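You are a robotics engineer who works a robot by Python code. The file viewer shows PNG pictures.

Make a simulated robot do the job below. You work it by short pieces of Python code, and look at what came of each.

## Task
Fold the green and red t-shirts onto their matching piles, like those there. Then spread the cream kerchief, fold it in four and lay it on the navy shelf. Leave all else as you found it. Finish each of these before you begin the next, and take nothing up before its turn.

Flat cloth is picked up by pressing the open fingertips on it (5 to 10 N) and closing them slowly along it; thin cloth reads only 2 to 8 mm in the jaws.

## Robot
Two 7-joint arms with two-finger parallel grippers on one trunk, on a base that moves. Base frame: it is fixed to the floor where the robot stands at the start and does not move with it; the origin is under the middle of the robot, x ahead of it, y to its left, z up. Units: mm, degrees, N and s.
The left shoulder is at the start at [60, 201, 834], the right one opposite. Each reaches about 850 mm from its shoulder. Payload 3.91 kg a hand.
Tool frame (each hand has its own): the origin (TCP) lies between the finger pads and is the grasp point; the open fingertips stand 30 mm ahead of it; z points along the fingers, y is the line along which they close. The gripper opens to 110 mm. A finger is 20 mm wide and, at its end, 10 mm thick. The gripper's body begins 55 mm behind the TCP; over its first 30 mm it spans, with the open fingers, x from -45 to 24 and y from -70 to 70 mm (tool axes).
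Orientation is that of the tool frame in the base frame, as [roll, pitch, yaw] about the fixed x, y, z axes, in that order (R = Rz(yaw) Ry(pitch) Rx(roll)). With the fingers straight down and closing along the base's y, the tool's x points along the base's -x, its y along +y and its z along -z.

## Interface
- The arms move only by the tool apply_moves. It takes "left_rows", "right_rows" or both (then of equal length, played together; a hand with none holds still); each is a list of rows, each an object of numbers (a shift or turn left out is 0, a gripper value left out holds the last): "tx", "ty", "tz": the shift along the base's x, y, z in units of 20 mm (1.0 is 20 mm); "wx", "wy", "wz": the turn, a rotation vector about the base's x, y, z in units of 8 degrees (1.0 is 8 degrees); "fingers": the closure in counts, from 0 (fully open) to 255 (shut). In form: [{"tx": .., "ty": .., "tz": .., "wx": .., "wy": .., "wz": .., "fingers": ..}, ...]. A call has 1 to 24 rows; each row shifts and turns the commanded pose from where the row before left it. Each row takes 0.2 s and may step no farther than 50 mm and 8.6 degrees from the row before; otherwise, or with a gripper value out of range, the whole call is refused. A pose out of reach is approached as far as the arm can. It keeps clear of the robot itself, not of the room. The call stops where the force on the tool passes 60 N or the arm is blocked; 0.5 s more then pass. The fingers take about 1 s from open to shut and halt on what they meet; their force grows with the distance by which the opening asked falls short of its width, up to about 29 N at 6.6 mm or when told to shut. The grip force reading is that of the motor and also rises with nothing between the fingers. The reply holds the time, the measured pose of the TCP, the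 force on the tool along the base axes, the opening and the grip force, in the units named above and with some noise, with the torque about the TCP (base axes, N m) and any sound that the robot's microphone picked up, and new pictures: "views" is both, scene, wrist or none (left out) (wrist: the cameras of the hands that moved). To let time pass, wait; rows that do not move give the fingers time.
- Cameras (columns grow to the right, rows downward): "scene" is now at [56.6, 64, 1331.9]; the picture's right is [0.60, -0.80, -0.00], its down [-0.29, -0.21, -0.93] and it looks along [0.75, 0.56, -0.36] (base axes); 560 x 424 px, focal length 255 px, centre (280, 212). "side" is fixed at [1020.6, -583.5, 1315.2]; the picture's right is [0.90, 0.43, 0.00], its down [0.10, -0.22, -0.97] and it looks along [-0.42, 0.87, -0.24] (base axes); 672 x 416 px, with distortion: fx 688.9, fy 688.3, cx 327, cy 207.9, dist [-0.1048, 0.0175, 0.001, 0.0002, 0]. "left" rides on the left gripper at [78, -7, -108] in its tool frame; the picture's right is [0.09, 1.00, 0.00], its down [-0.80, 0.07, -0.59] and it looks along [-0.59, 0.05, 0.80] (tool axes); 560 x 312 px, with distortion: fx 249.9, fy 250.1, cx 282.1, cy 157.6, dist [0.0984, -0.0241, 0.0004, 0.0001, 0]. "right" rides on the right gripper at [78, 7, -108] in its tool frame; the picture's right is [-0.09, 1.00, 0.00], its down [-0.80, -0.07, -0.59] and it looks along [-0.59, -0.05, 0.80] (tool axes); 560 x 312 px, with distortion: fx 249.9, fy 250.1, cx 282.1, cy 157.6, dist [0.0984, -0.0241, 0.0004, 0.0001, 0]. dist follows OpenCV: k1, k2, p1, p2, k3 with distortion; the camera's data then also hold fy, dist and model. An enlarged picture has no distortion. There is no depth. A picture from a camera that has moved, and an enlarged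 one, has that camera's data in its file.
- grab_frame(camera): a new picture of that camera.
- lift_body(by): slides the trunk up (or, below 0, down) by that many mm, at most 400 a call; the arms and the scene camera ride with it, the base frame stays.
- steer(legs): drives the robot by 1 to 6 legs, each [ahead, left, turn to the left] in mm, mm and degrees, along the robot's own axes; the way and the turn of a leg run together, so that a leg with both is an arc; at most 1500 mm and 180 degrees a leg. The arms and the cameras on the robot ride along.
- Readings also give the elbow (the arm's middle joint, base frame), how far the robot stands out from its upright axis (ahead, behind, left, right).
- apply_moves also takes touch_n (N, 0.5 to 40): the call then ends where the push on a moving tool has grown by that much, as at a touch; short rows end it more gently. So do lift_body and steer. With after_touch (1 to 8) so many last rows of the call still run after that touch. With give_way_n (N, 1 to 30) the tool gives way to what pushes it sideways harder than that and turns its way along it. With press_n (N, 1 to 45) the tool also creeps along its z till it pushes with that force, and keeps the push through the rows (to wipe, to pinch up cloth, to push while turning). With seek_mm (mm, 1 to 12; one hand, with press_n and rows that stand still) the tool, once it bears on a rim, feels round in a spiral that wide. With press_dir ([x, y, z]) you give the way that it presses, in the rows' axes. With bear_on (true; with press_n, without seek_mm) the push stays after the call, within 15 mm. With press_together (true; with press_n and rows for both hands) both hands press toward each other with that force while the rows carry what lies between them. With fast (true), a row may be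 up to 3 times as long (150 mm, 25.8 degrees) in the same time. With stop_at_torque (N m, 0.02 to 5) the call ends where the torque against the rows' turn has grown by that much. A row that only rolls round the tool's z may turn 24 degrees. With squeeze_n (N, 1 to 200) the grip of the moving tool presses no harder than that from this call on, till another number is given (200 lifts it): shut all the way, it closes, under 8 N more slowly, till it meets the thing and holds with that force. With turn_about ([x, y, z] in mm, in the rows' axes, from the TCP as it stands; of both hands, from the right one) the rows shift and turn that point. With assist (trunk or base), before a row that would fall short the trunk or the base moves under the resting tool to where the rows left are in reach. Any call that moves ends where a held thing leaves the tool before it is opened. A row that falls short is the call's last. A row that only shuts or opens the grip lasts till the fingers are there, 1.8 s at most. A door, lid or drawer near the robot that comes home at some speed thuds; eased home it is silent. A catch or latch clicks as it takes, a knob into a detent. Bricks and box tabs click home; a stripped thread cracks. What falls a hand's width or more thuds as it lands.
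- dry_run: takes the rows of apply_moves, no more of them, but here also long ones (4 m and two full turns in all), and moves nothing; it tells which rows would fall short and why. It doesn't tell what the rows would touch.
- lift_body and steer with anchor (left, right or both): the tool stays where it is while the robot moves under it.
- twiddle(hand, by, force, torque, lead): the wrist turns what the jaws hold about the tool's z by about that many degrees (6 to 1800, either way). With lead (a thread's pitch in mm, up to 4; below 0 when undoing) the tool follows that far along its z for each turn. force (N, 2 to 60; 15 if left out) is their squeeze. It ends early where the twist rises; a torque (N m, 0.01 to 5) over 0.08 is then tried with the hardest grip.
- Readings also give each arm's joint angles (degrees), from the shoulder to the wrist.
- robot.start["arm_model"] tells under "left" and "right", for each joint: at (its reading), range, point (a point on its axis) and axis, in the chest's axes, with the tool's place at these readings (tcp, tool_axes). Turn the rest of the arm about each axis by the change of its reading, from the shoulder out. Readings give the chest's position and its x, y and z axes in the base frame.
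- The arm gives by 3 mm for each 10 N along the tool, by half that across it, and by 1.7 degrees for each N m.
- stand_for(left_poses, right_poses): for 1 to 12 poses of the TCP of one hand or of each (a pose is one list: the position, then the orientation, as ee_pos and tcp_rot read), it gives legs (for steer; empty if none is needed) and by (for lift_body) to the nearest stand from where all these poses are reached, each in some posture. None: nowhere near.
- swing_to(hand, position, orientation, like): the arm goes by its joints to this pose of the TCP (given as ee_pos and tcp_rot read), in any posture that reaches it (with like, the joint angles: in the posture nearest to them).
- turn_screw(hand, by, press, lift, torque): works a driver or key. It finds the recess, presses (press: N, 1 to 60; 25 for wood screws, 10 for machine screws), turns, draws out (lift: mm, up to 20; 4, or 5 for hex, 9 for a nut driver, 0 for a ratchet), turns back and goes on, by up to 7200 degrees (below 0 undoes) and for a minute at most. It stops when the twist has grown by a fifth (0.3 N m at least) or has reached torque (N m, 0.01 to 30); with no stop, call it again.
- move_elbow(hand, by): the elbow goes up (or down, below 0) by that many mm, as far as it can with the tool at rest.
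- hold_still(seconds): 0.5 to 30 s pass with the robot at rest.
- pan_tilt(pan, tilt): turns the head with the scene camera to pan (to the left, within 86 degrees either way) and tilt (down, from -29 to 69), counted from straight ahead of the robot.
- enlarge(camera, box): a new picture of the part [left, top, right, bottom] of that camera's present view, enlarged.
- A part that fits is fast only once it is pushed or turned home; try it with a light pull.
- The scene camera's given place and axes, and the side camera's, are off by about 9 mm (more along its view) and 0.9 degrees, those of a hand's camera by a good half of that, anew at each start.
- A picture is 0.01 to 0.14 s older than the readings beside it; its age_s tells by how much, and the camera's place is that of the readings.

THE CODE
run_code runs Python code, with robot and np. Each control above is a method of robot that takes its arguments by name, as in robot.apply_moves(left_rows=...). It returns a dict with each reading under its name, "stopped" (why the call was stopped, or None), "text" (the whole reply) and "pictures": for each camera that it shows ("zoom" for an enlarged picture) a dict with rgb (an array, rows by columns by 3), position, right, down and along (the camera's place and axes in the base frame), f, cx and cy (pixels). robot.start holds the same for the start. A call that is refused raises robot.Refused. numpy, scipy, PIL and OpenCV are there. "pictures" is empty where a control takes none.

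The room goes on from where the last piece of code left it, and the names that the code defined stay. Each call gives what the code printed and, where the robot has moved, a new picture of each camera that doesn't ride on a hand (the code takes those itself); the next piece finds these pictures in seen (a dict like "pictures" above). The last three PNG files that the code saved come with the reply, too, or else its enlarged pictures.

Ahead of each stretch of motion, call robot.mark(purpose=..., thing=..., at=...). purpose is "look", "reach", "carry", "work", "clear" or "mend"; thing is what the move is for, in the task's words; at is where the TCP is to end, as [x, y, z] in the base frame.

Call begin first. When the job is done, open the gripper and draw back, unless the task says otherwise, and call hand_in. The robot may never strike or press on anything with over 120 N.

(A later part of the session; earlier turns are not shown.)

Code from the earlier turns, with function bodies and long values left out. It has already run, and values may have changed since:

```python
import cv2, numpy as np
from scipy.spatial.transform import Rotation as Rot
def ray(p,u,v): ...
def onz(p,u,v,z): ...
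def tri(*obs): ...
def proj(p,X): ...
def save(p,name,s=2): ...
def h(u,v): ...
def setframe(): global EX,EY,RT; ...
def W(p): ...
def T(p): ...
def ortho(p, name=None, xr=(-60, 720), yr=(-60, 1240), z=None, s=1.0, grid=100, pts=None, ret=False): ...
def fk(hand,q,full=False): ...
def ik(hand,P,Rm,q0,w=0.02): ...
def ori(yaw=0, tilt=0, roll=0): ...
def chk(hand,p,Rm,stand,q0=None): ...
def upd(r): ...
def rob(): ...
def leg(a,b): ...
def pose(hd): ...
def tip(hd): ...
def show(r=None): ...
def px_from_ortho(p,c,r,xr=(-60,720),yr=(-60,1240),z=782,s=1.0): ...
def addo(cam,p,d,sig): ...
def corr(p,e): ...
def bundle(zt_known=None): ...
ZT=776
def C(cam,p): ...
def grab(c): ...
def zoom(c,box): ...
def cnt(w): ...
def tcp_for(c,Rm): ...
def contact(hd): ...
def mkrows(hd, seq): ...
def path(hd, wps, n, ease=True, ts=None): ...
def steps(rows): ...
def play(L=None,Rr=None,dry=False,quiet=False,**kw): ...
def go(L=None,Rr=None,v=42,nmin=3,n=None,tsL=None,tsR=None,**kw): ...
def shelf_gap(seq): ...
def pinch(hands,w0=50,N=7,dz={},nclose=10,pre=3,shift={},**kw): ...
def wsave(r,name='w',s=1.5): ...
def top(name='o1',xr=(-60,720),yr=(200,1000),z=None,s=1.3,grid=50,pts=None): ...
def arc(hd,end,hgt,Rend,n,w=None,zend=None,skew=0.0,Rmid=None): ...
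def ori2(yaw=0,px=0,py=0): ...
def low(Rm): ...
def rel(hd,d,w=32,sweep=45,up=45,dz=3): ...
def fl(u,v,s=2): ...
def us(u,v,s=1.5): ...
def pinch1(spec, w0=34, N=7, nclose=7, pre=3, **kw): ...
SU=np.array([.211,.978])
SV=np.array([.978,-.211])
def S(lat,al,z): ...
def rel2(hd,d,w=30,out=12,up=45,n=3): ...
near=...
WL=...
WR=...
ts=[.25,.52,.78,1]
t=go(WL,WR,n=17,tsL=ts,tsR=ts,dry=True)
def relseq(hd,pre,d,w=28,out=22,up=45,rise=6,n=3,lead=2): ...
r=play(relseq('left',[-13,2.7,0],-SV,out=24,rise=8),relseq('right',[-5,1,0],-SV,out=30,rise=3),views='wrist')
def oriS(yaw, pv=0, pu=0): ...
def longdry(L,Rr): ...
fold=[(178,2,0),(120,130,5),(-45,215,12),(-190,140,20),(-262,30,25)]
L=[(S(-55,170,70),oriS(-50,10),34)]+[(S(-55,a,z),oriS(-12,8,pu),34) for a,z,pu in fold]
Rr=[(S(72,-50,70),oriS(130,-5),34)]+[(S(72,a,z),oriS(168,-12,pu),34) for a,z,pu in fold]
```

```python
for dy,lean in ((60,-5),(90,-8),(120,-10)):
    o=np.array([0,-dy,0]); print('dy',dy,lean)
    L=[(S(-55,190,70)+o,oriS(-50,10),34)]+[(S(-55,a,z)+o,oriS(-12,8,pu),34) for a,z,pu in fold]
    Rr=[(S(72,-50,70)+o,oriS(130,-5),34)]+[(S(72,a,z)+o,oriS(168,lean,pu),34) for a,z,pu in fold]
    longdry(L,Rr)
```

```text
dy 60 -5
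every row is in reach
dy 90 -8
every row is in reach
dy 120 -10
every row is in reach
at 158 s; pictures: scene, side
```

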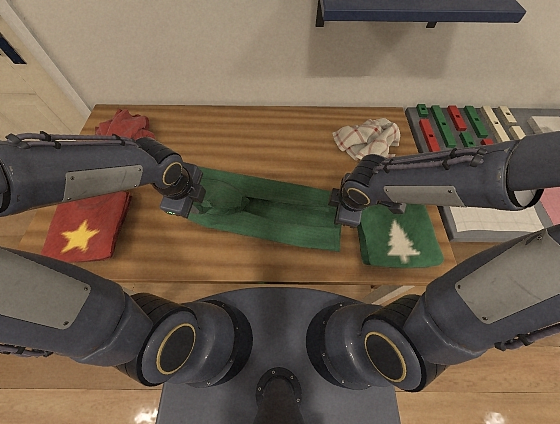

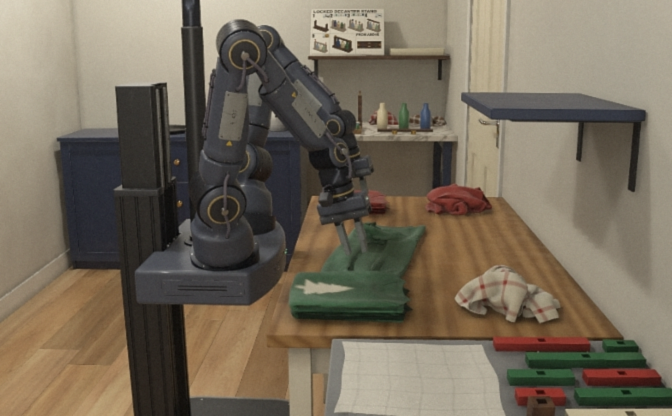

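```python
robot.mark(purpose='reach', thing='green t-shirt, both shoulders', at=W(S(-55,178,45)).tolist())
r=upd(robot.steer(legs=[leg(rob(),[-200,555,0])])); show(r)
PL=grab('left'); ortho(PL,'o1',xr=(120,420),yr=(600,860),z=786,s=2.5,grid=20,pts=[S(-55,178,0),S(72,174,0)])
WL=[(S(-62,182,70),oriS(-50,10),34),(S(-55,180,34),oriS(-12,8),34)]
WR=[(S(20,-60,95),oriS(115,0),34),(S(70,150,75),oriS(160,-6),34),(S(72,174,34),oriS(168,-7),34)]
t=go(WL,WR,dry=True)
if 'every row' in t:
    r=go(WL,WR,views='wrist'); wsave(r)
    PL,PR=C('left',r['pictures']['left']),C('right',r['pictures']['right'])
    near('left',PL,'o2',z=788); near('right',PR,'o3',z=788)
```

```text
stopped: None
t 159.1 rob [-203.4  555.9   -0.1] chest z 984.3
  left tip [171.6 768.7 863.8] zaxis [0.24, 0.0, -0.97] yaxis [0.95, -0.22, 0.23] w 28.1 gf 0.0 F [ 0.2  0.1 -0.2] q [-17, 8, -12, 130, -35, 35, -72] elb [ -97.  858. 1304.]
  right tip [166.4 401.5 842.9] zaxis [0.27, 0.0, -0.96] yaxis [-0.94, 0.21, -0.27] w 27.8 gf 0.0 F [-0.7 -0.2 -1.3] q [-24, 15, -8, 133, -45, 30, -25] elb [ -62.  274. 1304.]
{'left_rows': [6.6, 7.6], 'right_rows': [40.2, 7.8]}
every row is in reach
stopped: None
   left joints allow a turn about the tool's z of: [200.0, -240.0] | right joints allow a turn about the tool's z of: [310.0, -50.0]
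t 163.3 rob [-203.4  555.8   -0.1] chest z 984.3
  left tip [212.4 762.  814. ] zaxis [0.14, -0.03, -0.99] yaxis [0.21, 0.98, -0.0] w 34.3 gf 0.0 F [-0.2 -0.4 -0.1] q [-23, 24, -25, 120, -16, 30, 0] elb [ -12.  810. 1292.]
  right tip [336.  729.4 813.2] zaxis [-0.12, 0.02, -0.99] yaxis [-0.21, -0.98, 0.0] w 33.8 gf 0.0 F [ 0.2 -0.2  0.6] q [-31, 83, 21, 30, -31, 87, -123] elb [ 147.  501. 1084.]
at 163 s; pictures: scene, side, w.png, o2.png, o3.png
```

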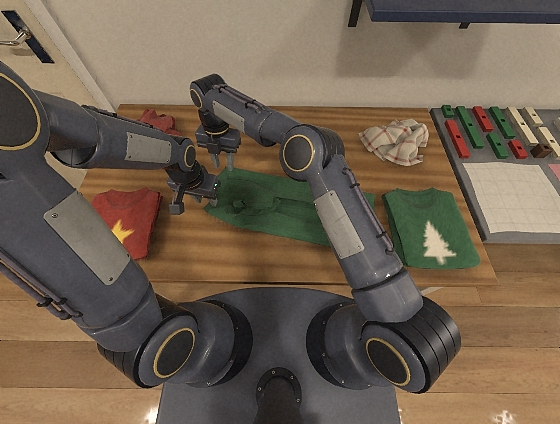

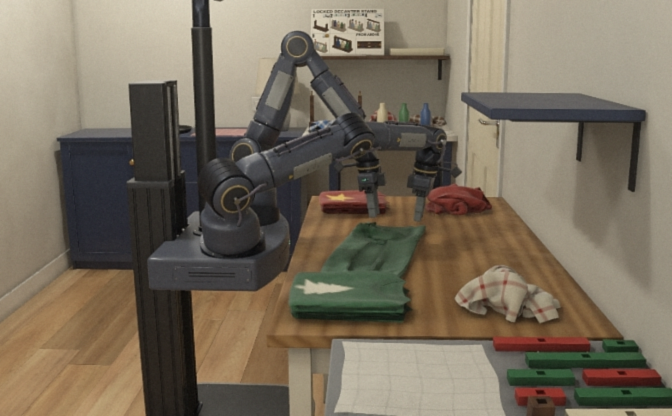

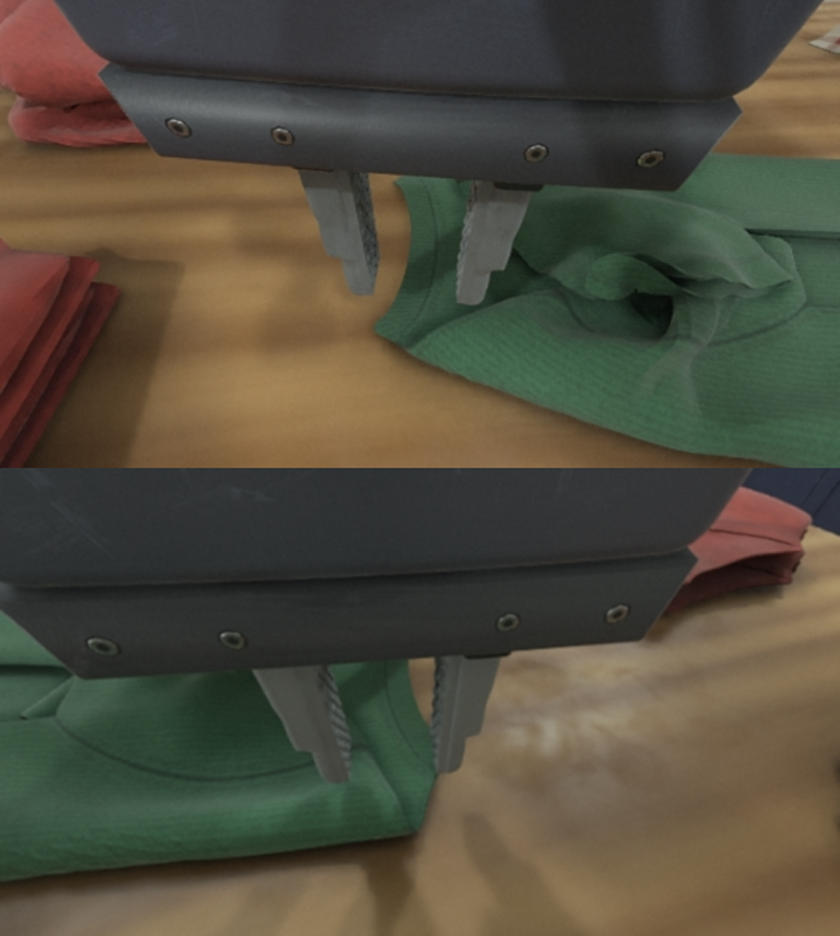

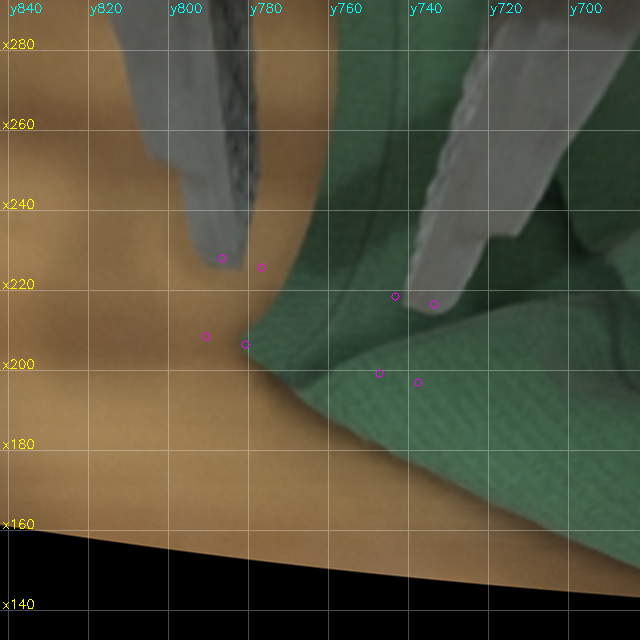

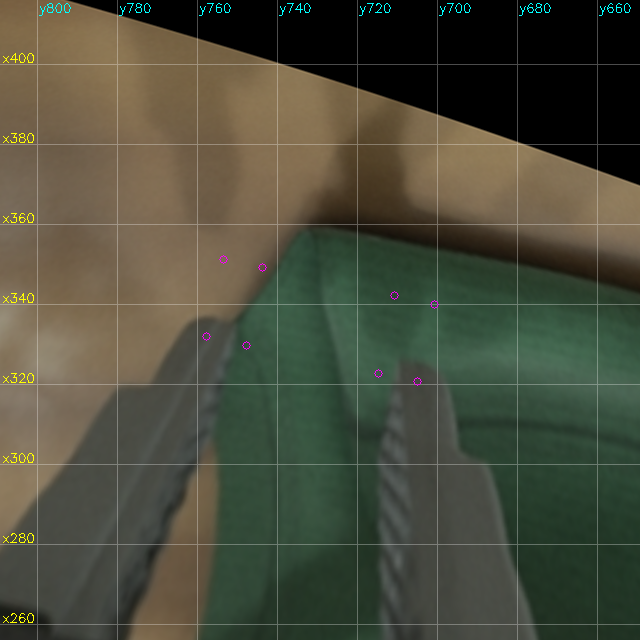

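```python
r=go([([206,753,792],oriS(-12,8,-3),34)],[([334,722,792],oriS(168,-7,-3),34)],n=4,quiet=True)
r=pinch1({'left':((0,0,-5),tuple(-14*SU)),'right':((0,0,-5),tuple(-14*SU))},w0=34,N=7,pre=2); wsave(r)
```

```text
stopped: None
   left joints allow a turn about the tool's z of: [210.0, -240.0] | right joints allow a turn about the tool's z of: [310.0, -50.0]
t 168.1 rob [-203.4  555.9   -0.1] chest z 984.4
  left tip [203.4 739.5 784.5] zaxis [0.12, -0.08, -0.99] yaxis [0.21, 0.98, -0.05] w 4.7 gf 6.0 F [-0.3  1.9  7.3] q [-20, 29, -22, 122, -12, 24, 0] elb [  13.  803. 1282.]
  right tip [331.5 709.1 784.1] zaxis [-0.13, -0.02, -0.99] yaxis [-0.21, -0.98, 0.05] w 3.9 gf 6.0 F [0.  1.6 8.2] q [-29, 82, 20, 37, -32, 84, -122] elb [ 152.  489. 1085.]
at 168 s; pictures: scene, side, w.png
```

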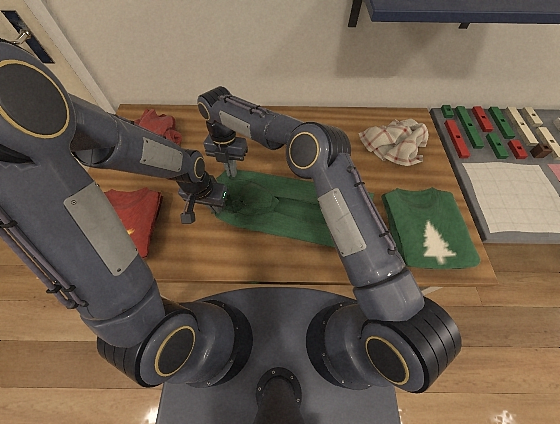

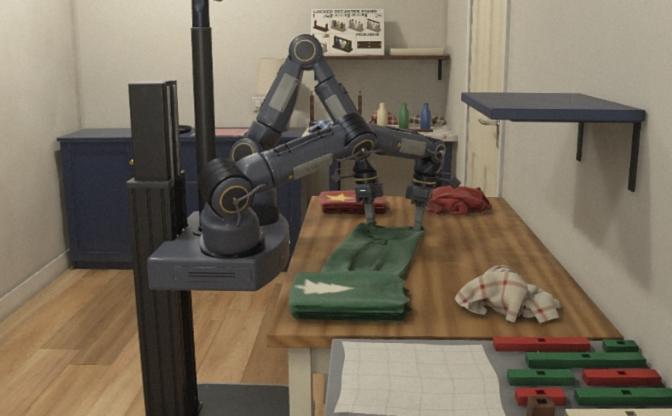

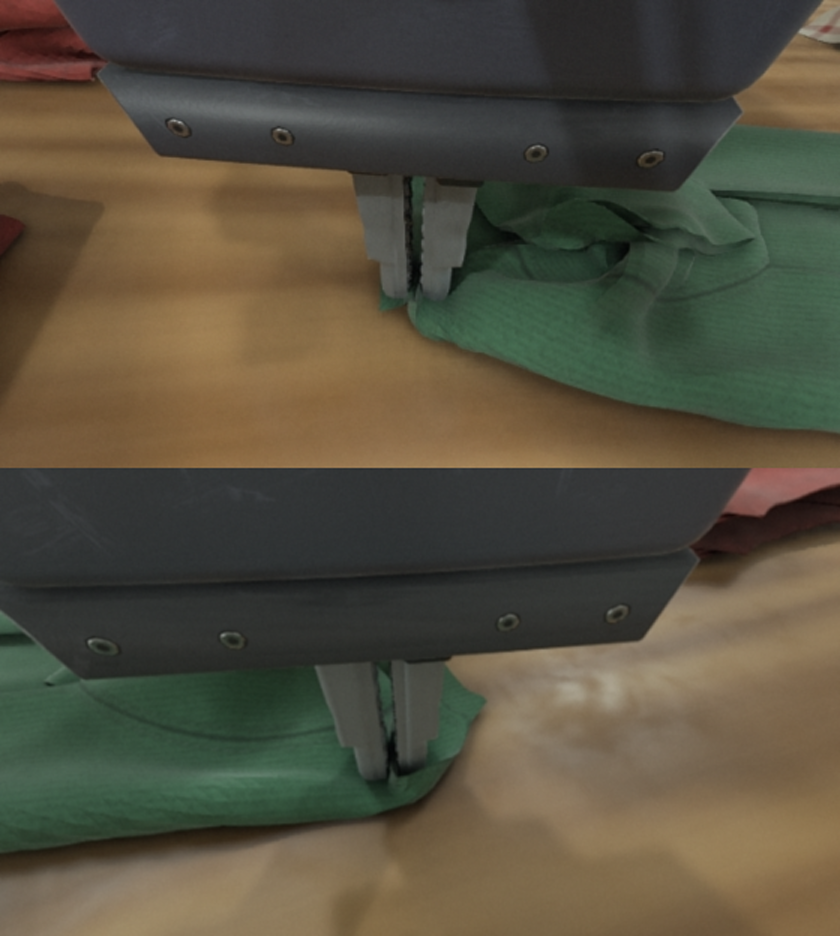

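```python
def fw(pts,lat,yaw,pv): return [(S(lat,a,z),oriS(yaw,pv,pu),None) for a,z,pu in pts]
pts=[(135,48,0),(70,125,5)]
robot.mark(purpose='work', thing='green t-shirt, fold in half', at=W(S(-60,-240,62)).tolist())
r=go(fw(pts,-60,-12,8),fw(pts,72,168,-7),n=7,views='wrist'); wsave(r); save(zoom('side',[300,150,480,300]),'z',1.5)
```

```text
stopped: None
   left joints allow a turn about the tool's z of: [210.0, -220.0] | right joints allow a turn about the tool's z of: [330.0, -60.0]
t 170.4 rob [-203.4  555.8   -0.1] chest z 984.3
  left tip [184.6 655.4 903.1] zaxis [0.16, 0.06, -0.99] yaxis [0.2, 0.97, 0.09] w 4.2 gf 4.9 F [ 0.1 -0.  -0.3] q [-52, 20, -27, 116, -22, 50, 27] elb [ -69.  781. 1314.]
  right tip [313.6 627.6 901.5] zaxis [-0.1, 0.11, -0.99] yaxis [-0.21, -0.97, -0.08] w 2.1 gf 29.3 F [ 0.4 -0.2  0.6] q [-19, 57, 24, 62, -28, 79, -123] elb [ 126.  378. 1191.]
at 171 s; pictures: scene, side, w.png, z.png
```

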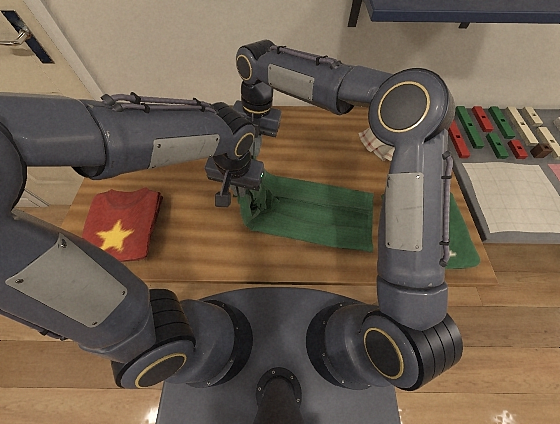

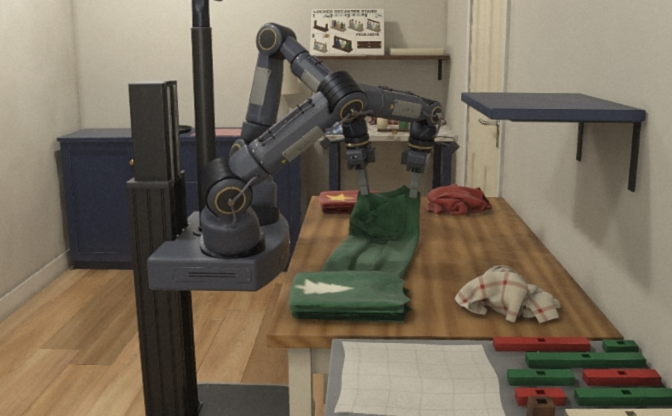

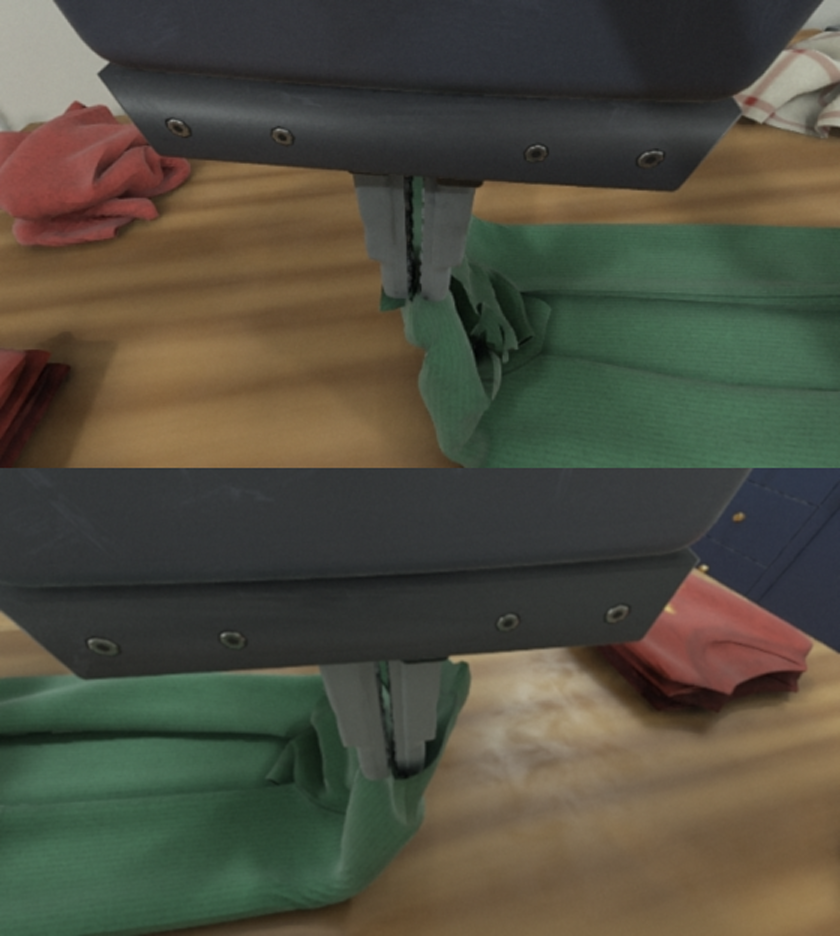

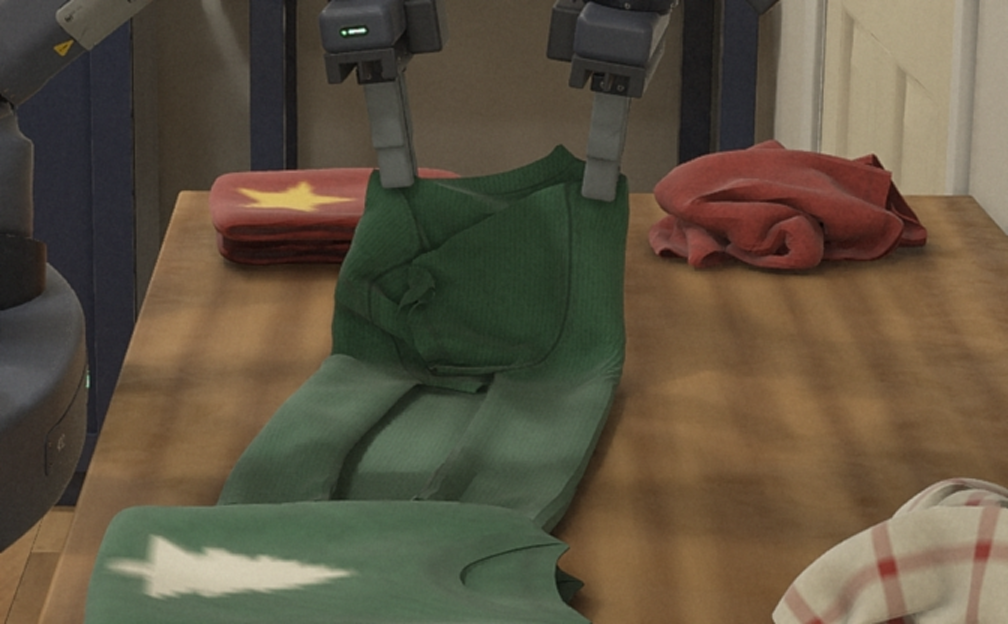

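```python
pts=[(-55,186,12),(-168,135,20),(-236,38,28)]
L,Rr=fw(pts,-60,-12,8),fw(pts,72,168,-7)
print(shelf_gap(path('right',Rr,14)))
t=go(L,Rr,n=13,dry=True)
if 'every row' in t:
    r=go(L,Rr,n=13,views='wrist'); wsave(r); q=top(xr=(-60,500),yr=(150,750),z=800,s=1.6,pts=[S(l,a,0) for l in(-95,95) for a in(-290,-59)]); save(zoom('side',[290,190,470,310]),'z',1.5)
```

```text
39
{'left_rows': [40.1, 2.4], 'right_rows': [40.2, 2.4]}
every row is in reach
stopped: None
   left joints allow a turn about the tool's z of: [250.0, -130.0] | right joints allow a turn about the tool's z of: [260.0, -40.0]
t 174.1 rob [-203.4  555.8   -0.1] chest z 984.6
  left tip [120.6 356.7 817.7] zaxis [0.23, 0.42, -0.88] yaxis [0.19, 0.86, 0.47] w 4.2 gf 4.7 F [0.2 0.2 0.5] q [-76, 73, -16, 68, -15, 77, 57] elb [ -60.  496. 1185.]
  right tip [249.5 327.8 817.7] zaxis [-0.02, 0.48, -0.88] yaxis [-0.18, -0.86, -0.47] w 2.3 gf 28.9 F [-0.4  1.6  0.7] q [46, 37, 41, 100, -19, 54, -169] elb [   3.  122. 1187.]
at 174 s; pictures: scene, side, w.png, o1.png, z.png
```

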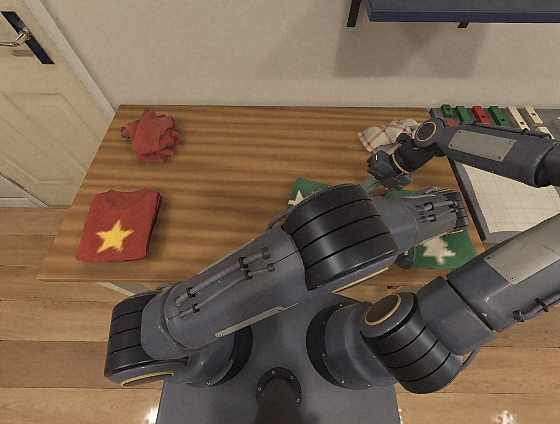

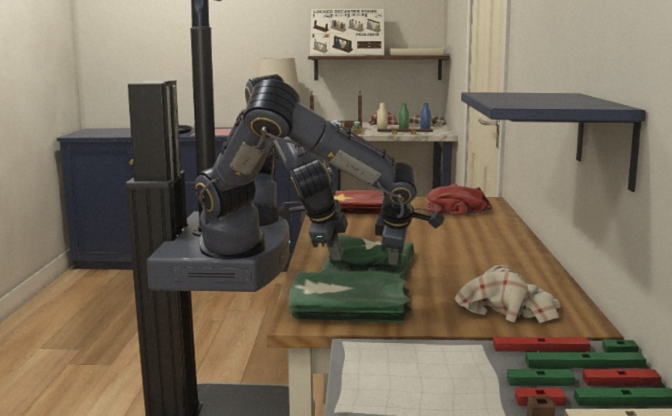

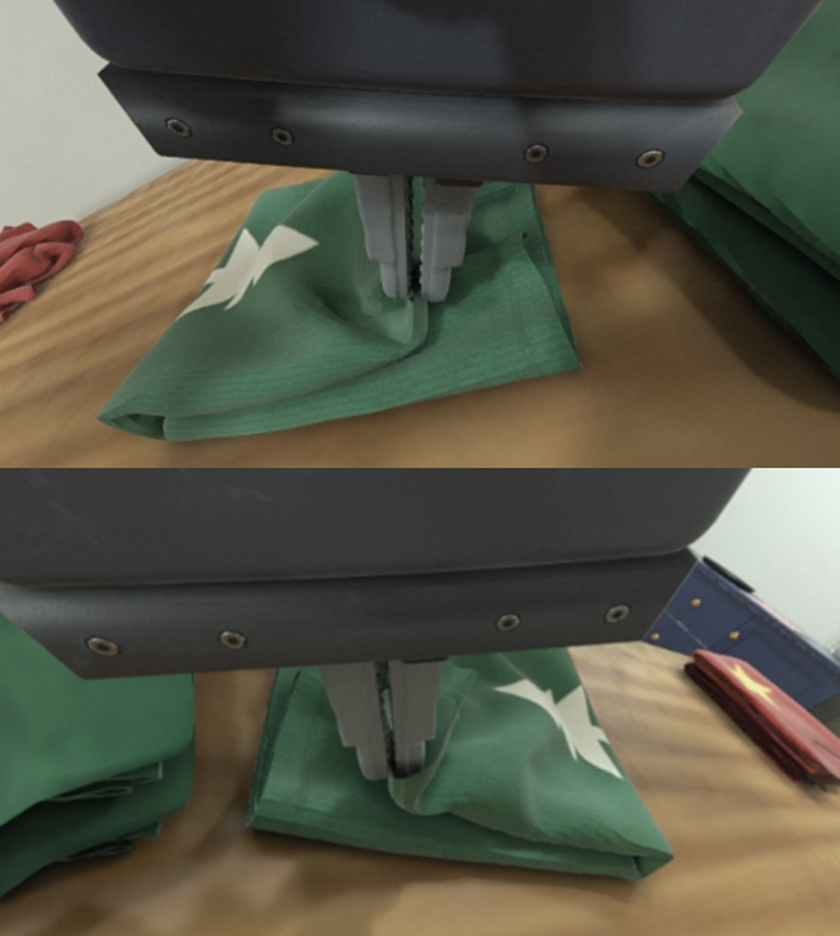

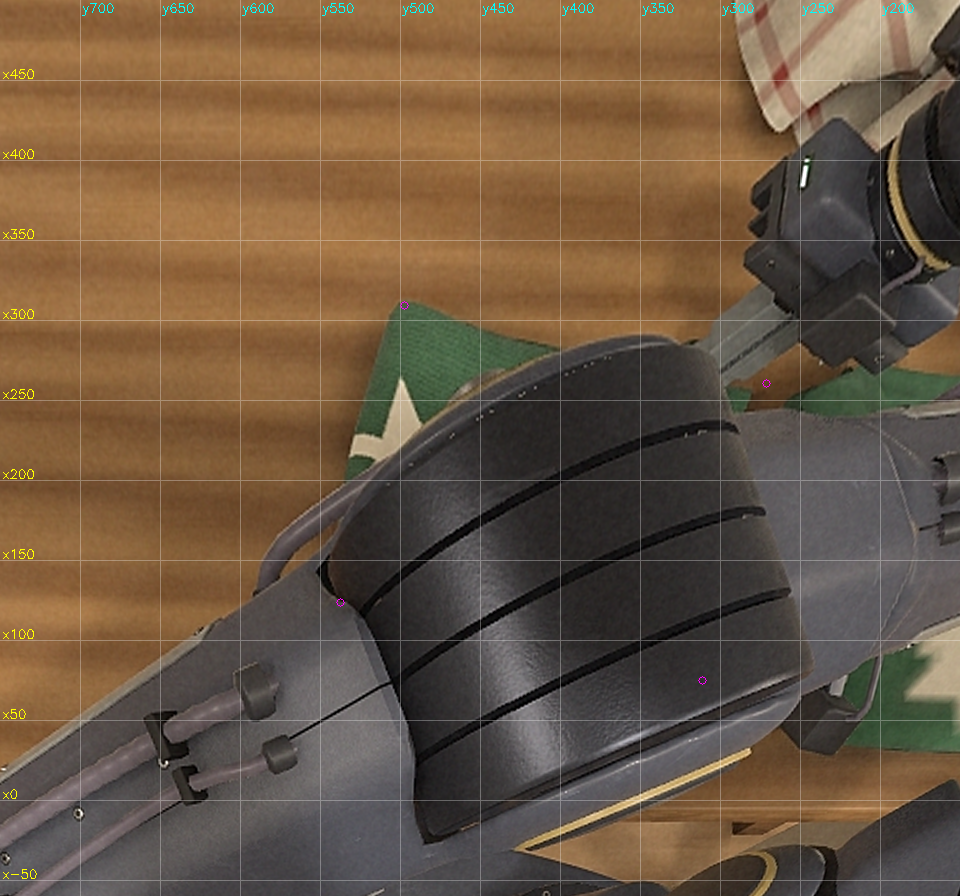

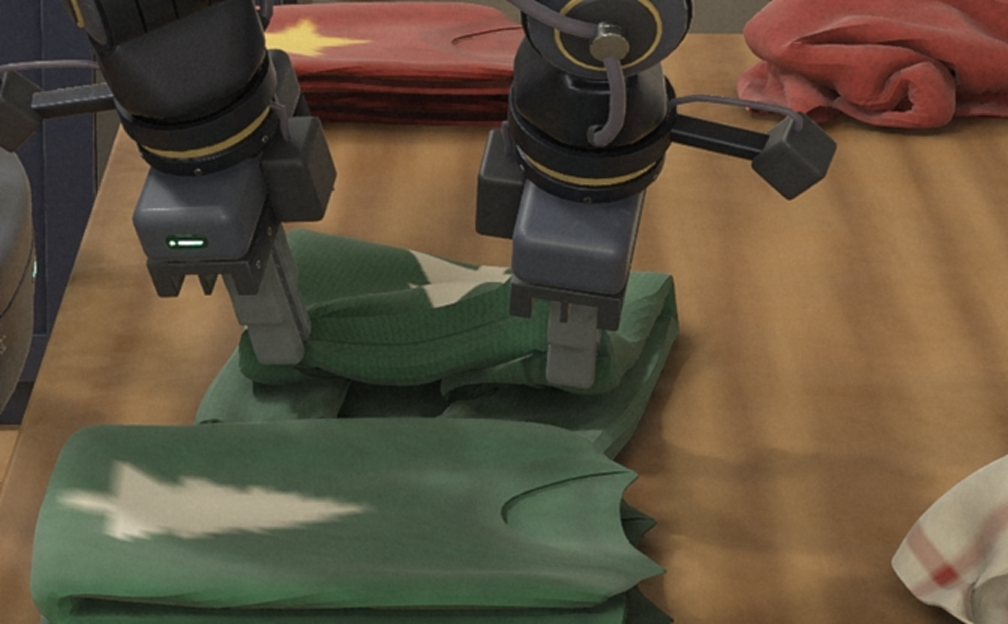

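```python
def seqS(pts,lat,pv): return [(tcp_for(S(lat,a,z),oriS(y,pv,pu)),oriS(y,pv,pu),w) for a,z,pu,y,w in pts]
base=[(-242,35,28,0,None),(-248,33,28,0,None),(-248,33,28,0,16),(-250,33,28,0,26),(-258,33,28,-1,26),(-270,33,27,-3,26),(-284,35,26,-6,26),(-296,45,23,-10,26),(-300,70,17,-16,26),(-290,100,11,-21,26),(-270,120,6,-26,26)]
sl=seqS([(a,z,pu,-12,w) for a,z,pu,y,w in base],-60,8); sr=seqS([(a,z,pu,168+y,w) for a,z,pu,y,w in base],72,-7)
print(shelf_gap(sr)); t=play(sl,sr,dry=True)
if 'every row' in t:
    robot.mark(purpose='clear', thing='green t-shirt', at=W(sl[-1][0]).tolist())
    r=play(sl,sr,views='wrist'); wsave(r); save(zoom('side',[290,190,470,310]),'z',1.5)
    PL,PR=C('left',r['pictures']['left']),C('right',r['pictures']['right']); ortho(PL,'o1',xr=(0,400),yr=(220,620),z=800,s=2,grid=50,pts=[S(l,a,0) for l in(-95,95) for a in(-290,-59)])
```

```text
72
{'left_rows': [33.4, 6.0], 'right_rows': [33.4, 9.0]}
every row is in reach
Traceback (most recent call last):
  File "code55", line 8, in <module>
    r=play(sl,sr,views='wrist'); wsave(r); save(zoom('side',[290,190,470,310]),'z',1.5)
  File "code11", line 42, in play
    r=upd(robot.apply_moves(**a,**kw))
          ~~~~~~~~~~~~~~~~~^^^^^^^^^^
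Refused: row 9 steps farther than a row can; nothing moved
at 174 s; pictures: scene, side
```

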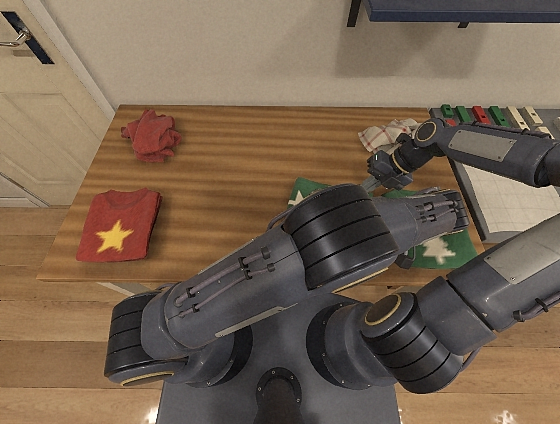

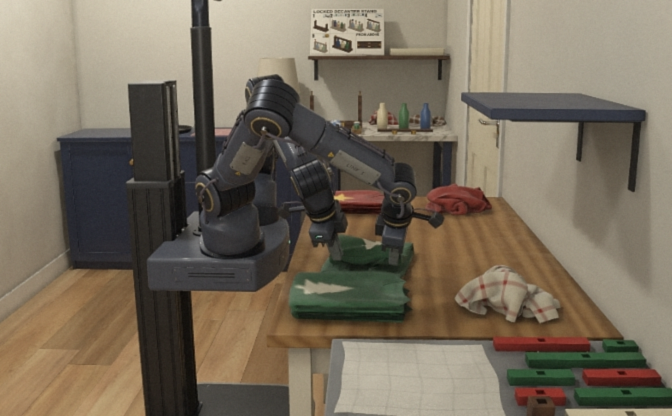

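```python
base=[(-242,35,28,0,None),(-248,33,28,0,None),(-248,33,28,0,16),(-250,33,28,0,26),(-258,33,28,-1,26),(-270,33,27,-3,26),(-282,37,25,-6,26),(-290,50,22,-10,26),(-290,75,17,-15,26),(-278,102,12,-20,26),(-255,120,7,-25,26)]
sl=seqS([(a,z,pu,-12,w) for a,z,pu,y,w in base],-60,8); sr=seqS([(a,z,pu,168+y,w) for a,z,pu,y,w in base],72,-7)
t=play(sl,sr,dry=True)
if 'every row' in t:
    robot.mark(purpose='clear', thing='green t-shirt', at=W(sl[-1][0]).tolist())
    r=play(sl,sr,views='wrist'); wsave(r); save(zoom('side',[290,190,470,310]),'z',1.5)
    PL,PR=C('left',r['pictures']['left']),C('right',r['pictures']['right']); ortho(PL,'o1',xr=(0,400),yr=(220,620),z=800,s=2,grid=50,pts=[S(l,a,0) for l in(-95,95) for a in(-290,-59)])
```

```text
{'left_rows': [31.5, 5.0], 'right_rows': [31.5, 7.5]}
every row is in reach
stopped: None
   left joints allow a turn about the tool's z of: [250.0, -140.0] | right joints allow a turn about the tool's z of: [320.0, -70.0]
t 181.7 rob [-203.4  555.8   -0.1] chest z 984.6
  left tip [116.6 338.5 899.3] zaxis [0.16, 0.09, -0.98] yaxis [0.2, 0.97, 0.12] w 26.3 gf 0.0 F [-0.2 -0.4 -0.2] q [-72, 55, -12, 77, -10, 67, 55] elb [ -54.  572. 1256.]
  right tip [245.4 309.9 900.6] zaxis [-0.1, 0.14, -0.98] yaxis [-0.6, -0.8, -0.06] w 26.3 gf 0.0 F [-0.2 -0.4  0.6] q [33, 28, 41, 95, -30, 73, -125] elb [  -8.  170. 1237.]
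at 182 s; pictures: scene, side, w.png, z.png, o1.png
```

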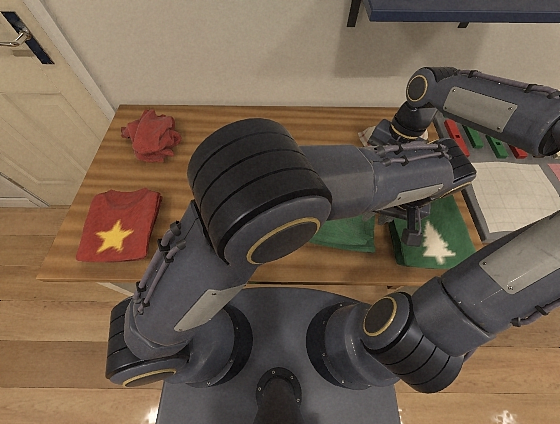

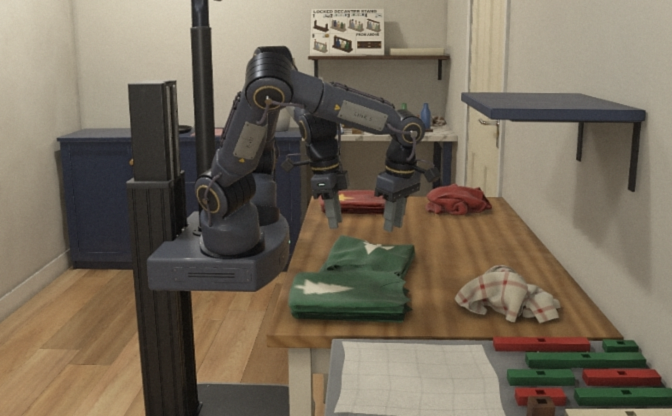

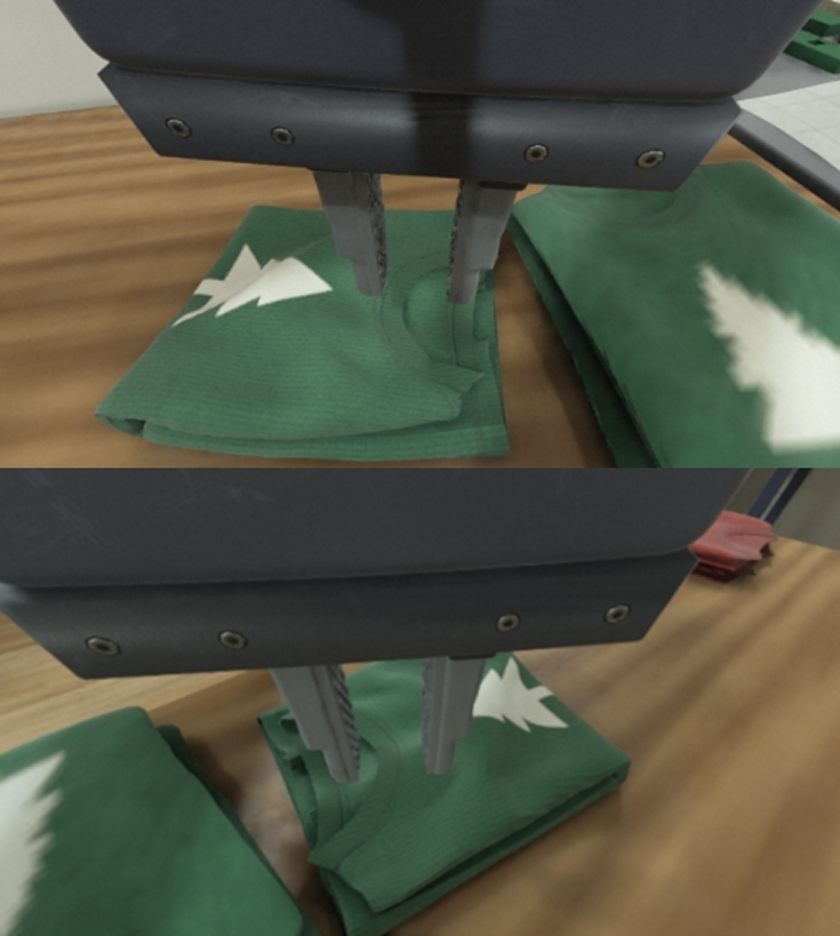

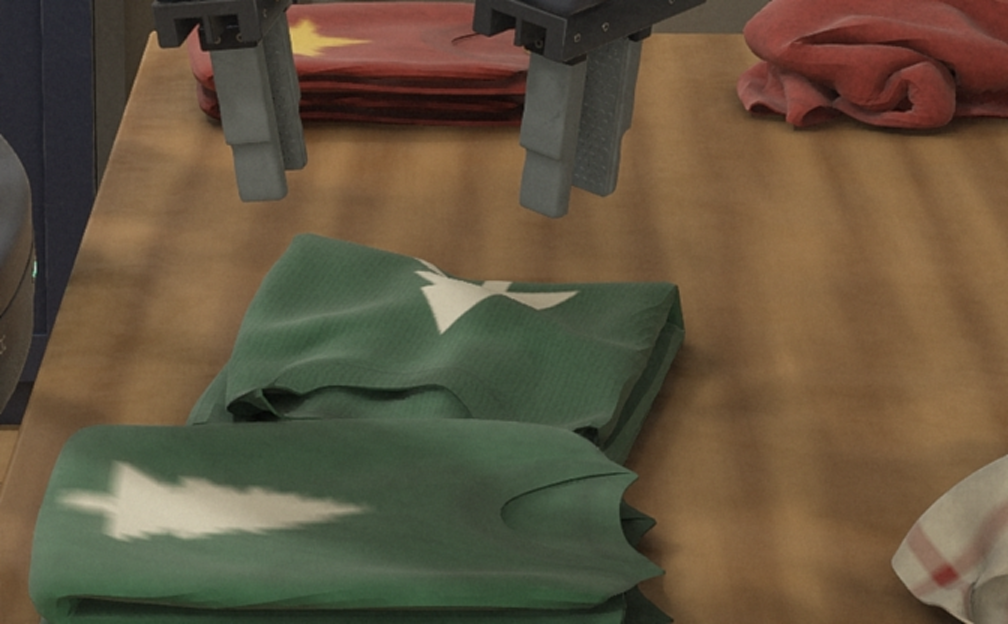

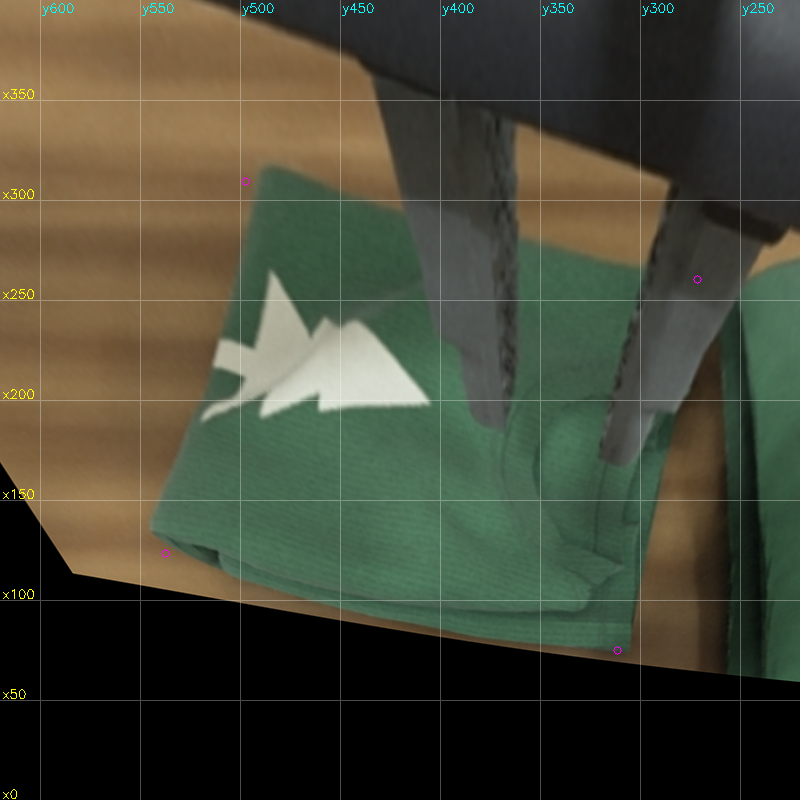

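```python
def virt(ws,stand):
    # express waypoints, meant for a robot at `stand`, as seen from the present stand
    a=rob(); Rz=Rot.from_euler('z',a[2]-stand[2],degrees=True).as_matrix()
    return [(Rz@(np.array(c,float)-[stand[0],stand[1],0])+[a[0],a[1],0],Rz@R,w) for c,R,w in ws]
def pair(c,ang,half=70,lean=10,pu=0,w=None):
    # c: middle between the fingertips; ang: direction (deg) in which the held edge faces outward
    e=np.array([np.cos(np.radians(ang)),np.sin(np.radians(ang)),0]); v=np.array([e[1],-e[0],0])  # v: toward the left hand
    def o(yaw,pv): return Rot.from_rotvec(v*np.radians(pu)).as_matrix()@Rot.from_rotvec(-e*np.radians(pv)).as_matrix()@ori(yaw)
    c=np.array(c,float)
    return (c+half*v,o(ang-270,-lean),w),(c-half*v,o(ang-90,lean),w)
G=np.array([217,496,785.])
preL=[([130,560,900],ori2(-80,0),36),([270,520,880],ori2(-170,-8),36)]; preR=[([170,300,900],ori2(70,0),36),([130,440,880],ori2(0,8),36)]
seqp=[pair(G,75),pair(G+[-20,-110,130],75),pair([205,360,1060],100),pair([250,250,1090],150),pair([262,152,1075],180),pair([150,152,960],180),pair([50,152,835],180)]
for stand in [(-203,556,0),(-230,480,-10),(-250,420,-20),(-260,380,-25)]:
    print(stand); longdry(virt(preL+[p[0] for p in seqp],stand),virt(preR+[p[1] for p in seqp],stand))
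```

```text
(-203, 556, 0)
left hand would fall short: row 5, 6, 7, 8 (row 5: joint 6 at its end (1 is at the shoulder); short by 48.0 mm and 8.0 degrees; another posture of the arm reaches the last pose; with assist the robot looks for a place from which the rows are in reach)
(-230, 480, -10)
every row is in reach
(-250, 420, -20)
every row is in reach
(-260, 380, -25)
every row is in reach
at 182 s; pictures: scene, side
```

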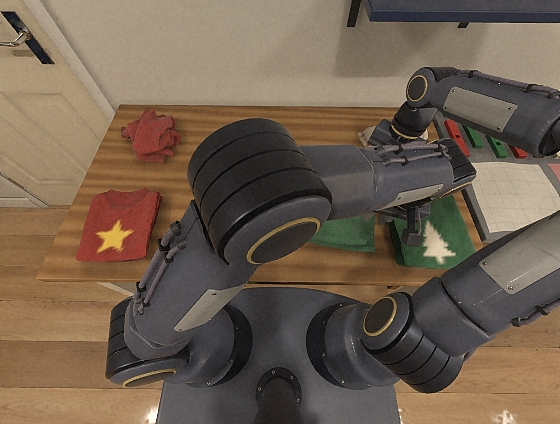

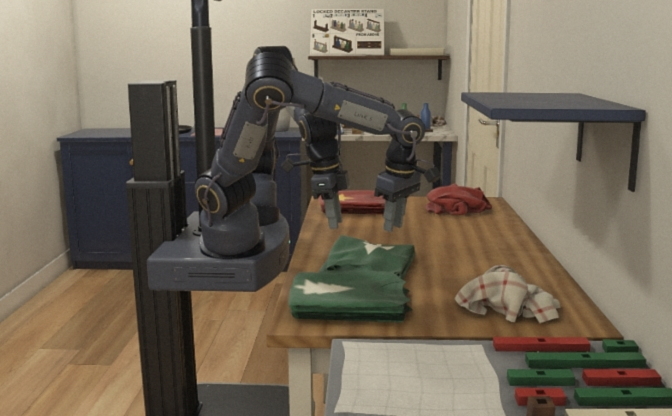

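```python
robot.mark(purpose='reach', thing='folded green t-shirt, fold edge', at=W([285,478,850]).tolist())
r=upd(robot.steer(legs=[leg(rob(),[-248,420,-20])])); show(r)
q=top(xr=(-60,500),yr=(0,700),z=800,s=1.5)
gL,gR=pair(G+[0,0,45],75,w=42)
WL=[([120,440,905],ori2(-90,0),42),([250,510,880],ori2(-165,-8),42),gL]; WR=[([95,170,900],ori2(75,0),42),([130,420,880],ori2(5,8),42),gR]
t=go(WL,WR,n=24,tsL=[.4,.8,1],tsR=[.4,.82,1],dry=True)
```

```text
stopped: stopped in leg 1: the robot was blocked (the scanner: something stands in the base's way); the commanded pose is now the measured one
   stops so far: 1 | stopped in leg 1: the robot was blocked (the scanner: something stands in the base's way); the commanded pose is now the measured one
t 185.7 rob [-211.4  501.2   -7.8] chest z 984.6
  left tip [ 73.6 242.8 899.7] zaxis [0.17, 0.07, -0.98] yaxis [0.33, 0.94, 0.13] w 26.3 gf 0.0 F [-0.1 -0.2 -0.1] q [-72, 56, -12, 77, -10, 68, 55] elb [ -64.  497. 1255.]
  right tip [198.4 198.5 900.7] zaxis [-0.08, 0.16, -0.98] yaxis [-0.7, -0.71, -0.06] w 26.3 gf 0.0 F [ 0.4 -0.1  0.5] q [32, 28, 41, 95, -30, 73, -125] elb [ -71.   92. 1236.]
{'left_rows': [23.4, 9.9], 'right_rows': [39.6, 8.8]}
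every row is in reach
at 186 s; pictures: scene, side, o1.png
```

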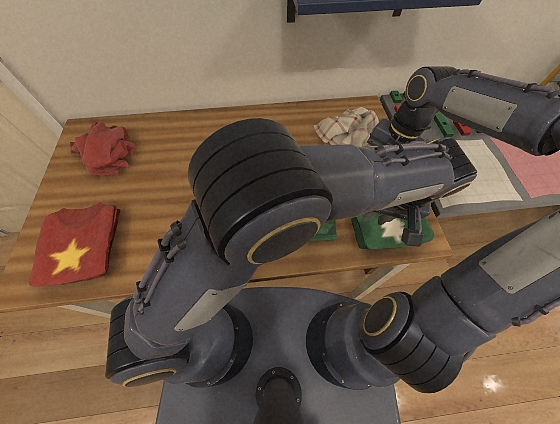

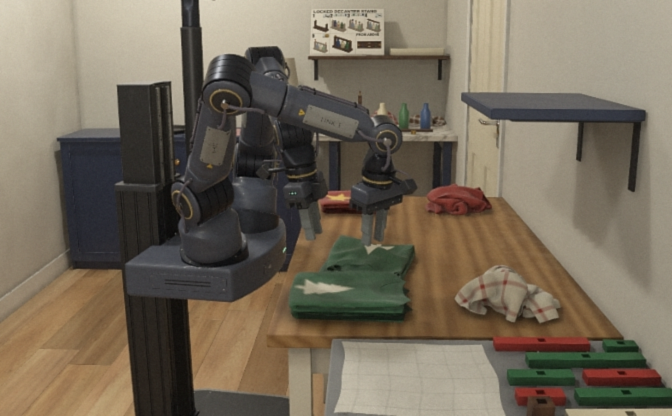

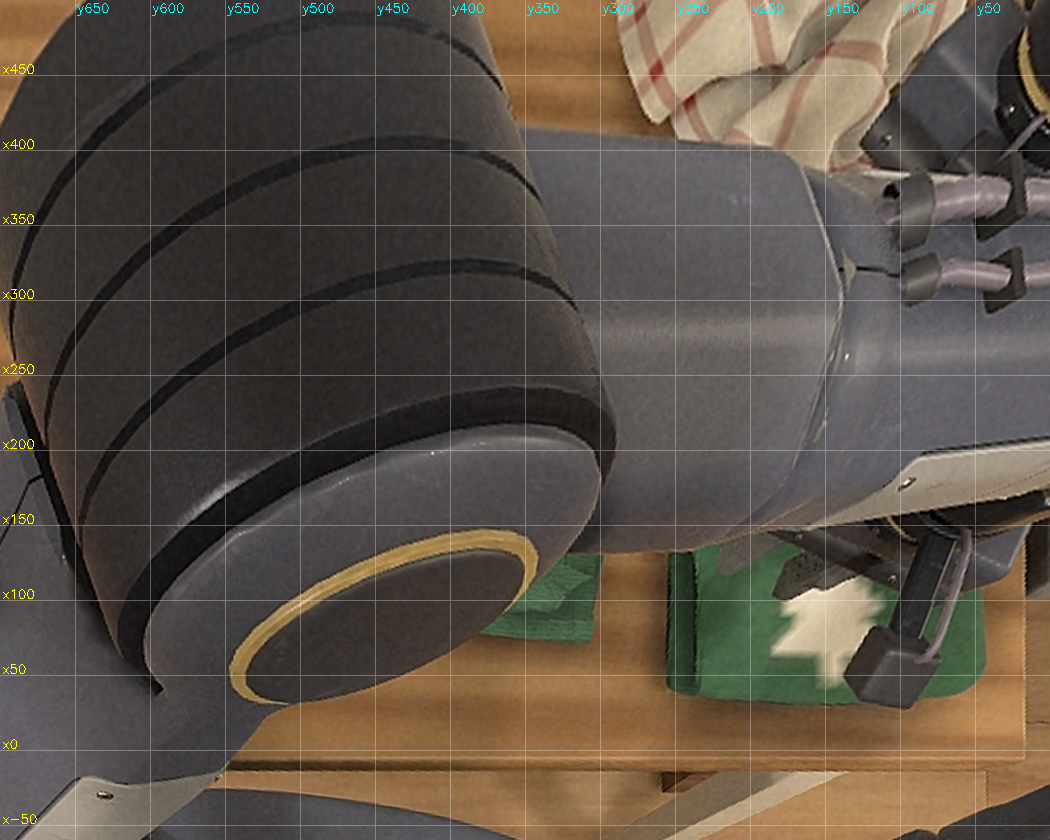

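```python
preL=[([120,500,905],ori2(-90,0),42),([250,520,880],ori2(-165,-8),42)]; preR=[([150,260,900],ori2(70,0),42),([130,430,880],ori2(5,8),42)]
for lean in (10,6):
    seqp=[pair(G,75),pair(G+[-20,-110,130],75),pair([190,370,1050],100,lean=lean),pair([225,260,1085],150,lean=lean),pair([245,152,1070],180,lean=lean),pair([150,152,960],180,lean=lean),pair([50,152,835],180,lean=lean)]
    longdry(preL+[p[0] for p in seqp],preR+[p[1] for p in seqp])
```

```text
every row is in reach
left hand would fall short: row 7 (row 7: joint 4, 6 at its end (1 is at the shoulder); short by 23.0 mm and 7.0 degrees; another posture of the arm reaches the last pose; with assist the robot looks for a place from which the rows are in reach)
at 186 s; pictures: scene, side
```

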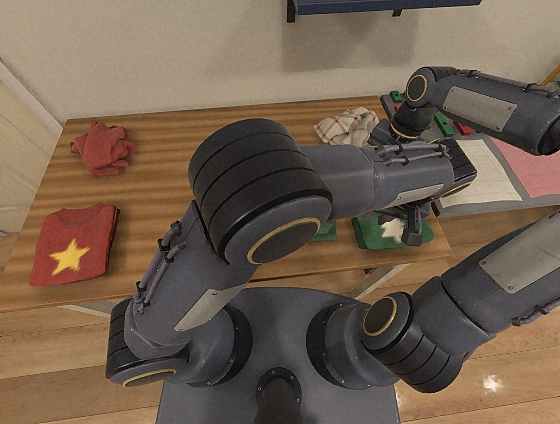

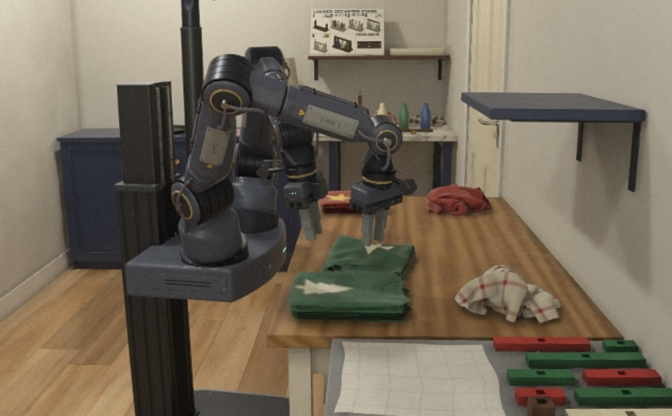

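```python
gL,gR=pair(G+[0,0,42],75,w=42)
WL=[([115,480,905],ori2(-100,0),42),([235,520,880],ori2(-165,-8),42),gL]; WR=[([165,230,900],ori2(70,0),42),([135,420,880],ori2(8,8),42),gR]
sl=path('left',WL,24,ease=False,ts=[.46,.82,1]); sr=path('right',WR,24,ease=False,ts=[.44,.84,1])
t=play(sl,sr,dry=True)
if 'every row' in t:
    r=play(sl,sr,views='wrist'); wsave(r)
    PL,PR=C('left',r['pictures']['left']),C('right',r['pictures']['right'])
    near('left',PL,'o2',z=792); near('right',PR,'o3',z=795)
```

```text
{'left_rows': [30.8, 7.6], 'right_rows': [31.9, 6.5]}
every row is in reach
stopped: None
   left joints allow a turn about the tool's z of: [30.0, -270.0] | right joints allow a turn about the tool's z of: [150.0, -280.0] | the trunk leant on something, up to 6 N | stops so far: 1
t 191.3 rob [-211.4  501.2   -7.8] chest z 984.9
  left tip [284.3 478.9 827.1] zaxis [-0.17, 0.05, -0.98] yaxis [-0.26, -0.97, -0.0] w 42.1 gf 0.0 F [-0.5 -0.4  0. ] q [-11, 52, 16, 78, -29, 72, -149] elb [ 137.  678. 1197.]
  right tip [149.3 515.1 827.2] zaxis [0.17, -0.04, -0.99] yaxis [0.26, 0.97, 0.0] w 42.4 gf 0.0 F [-0.6 -0.3 -0.9] q [-36, 43, 15, 109, -45, 48, 90] elb [  12.  310. 1263.]
at 191 s; pictures: scene, side, w.png, o2.png, o3.png
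```

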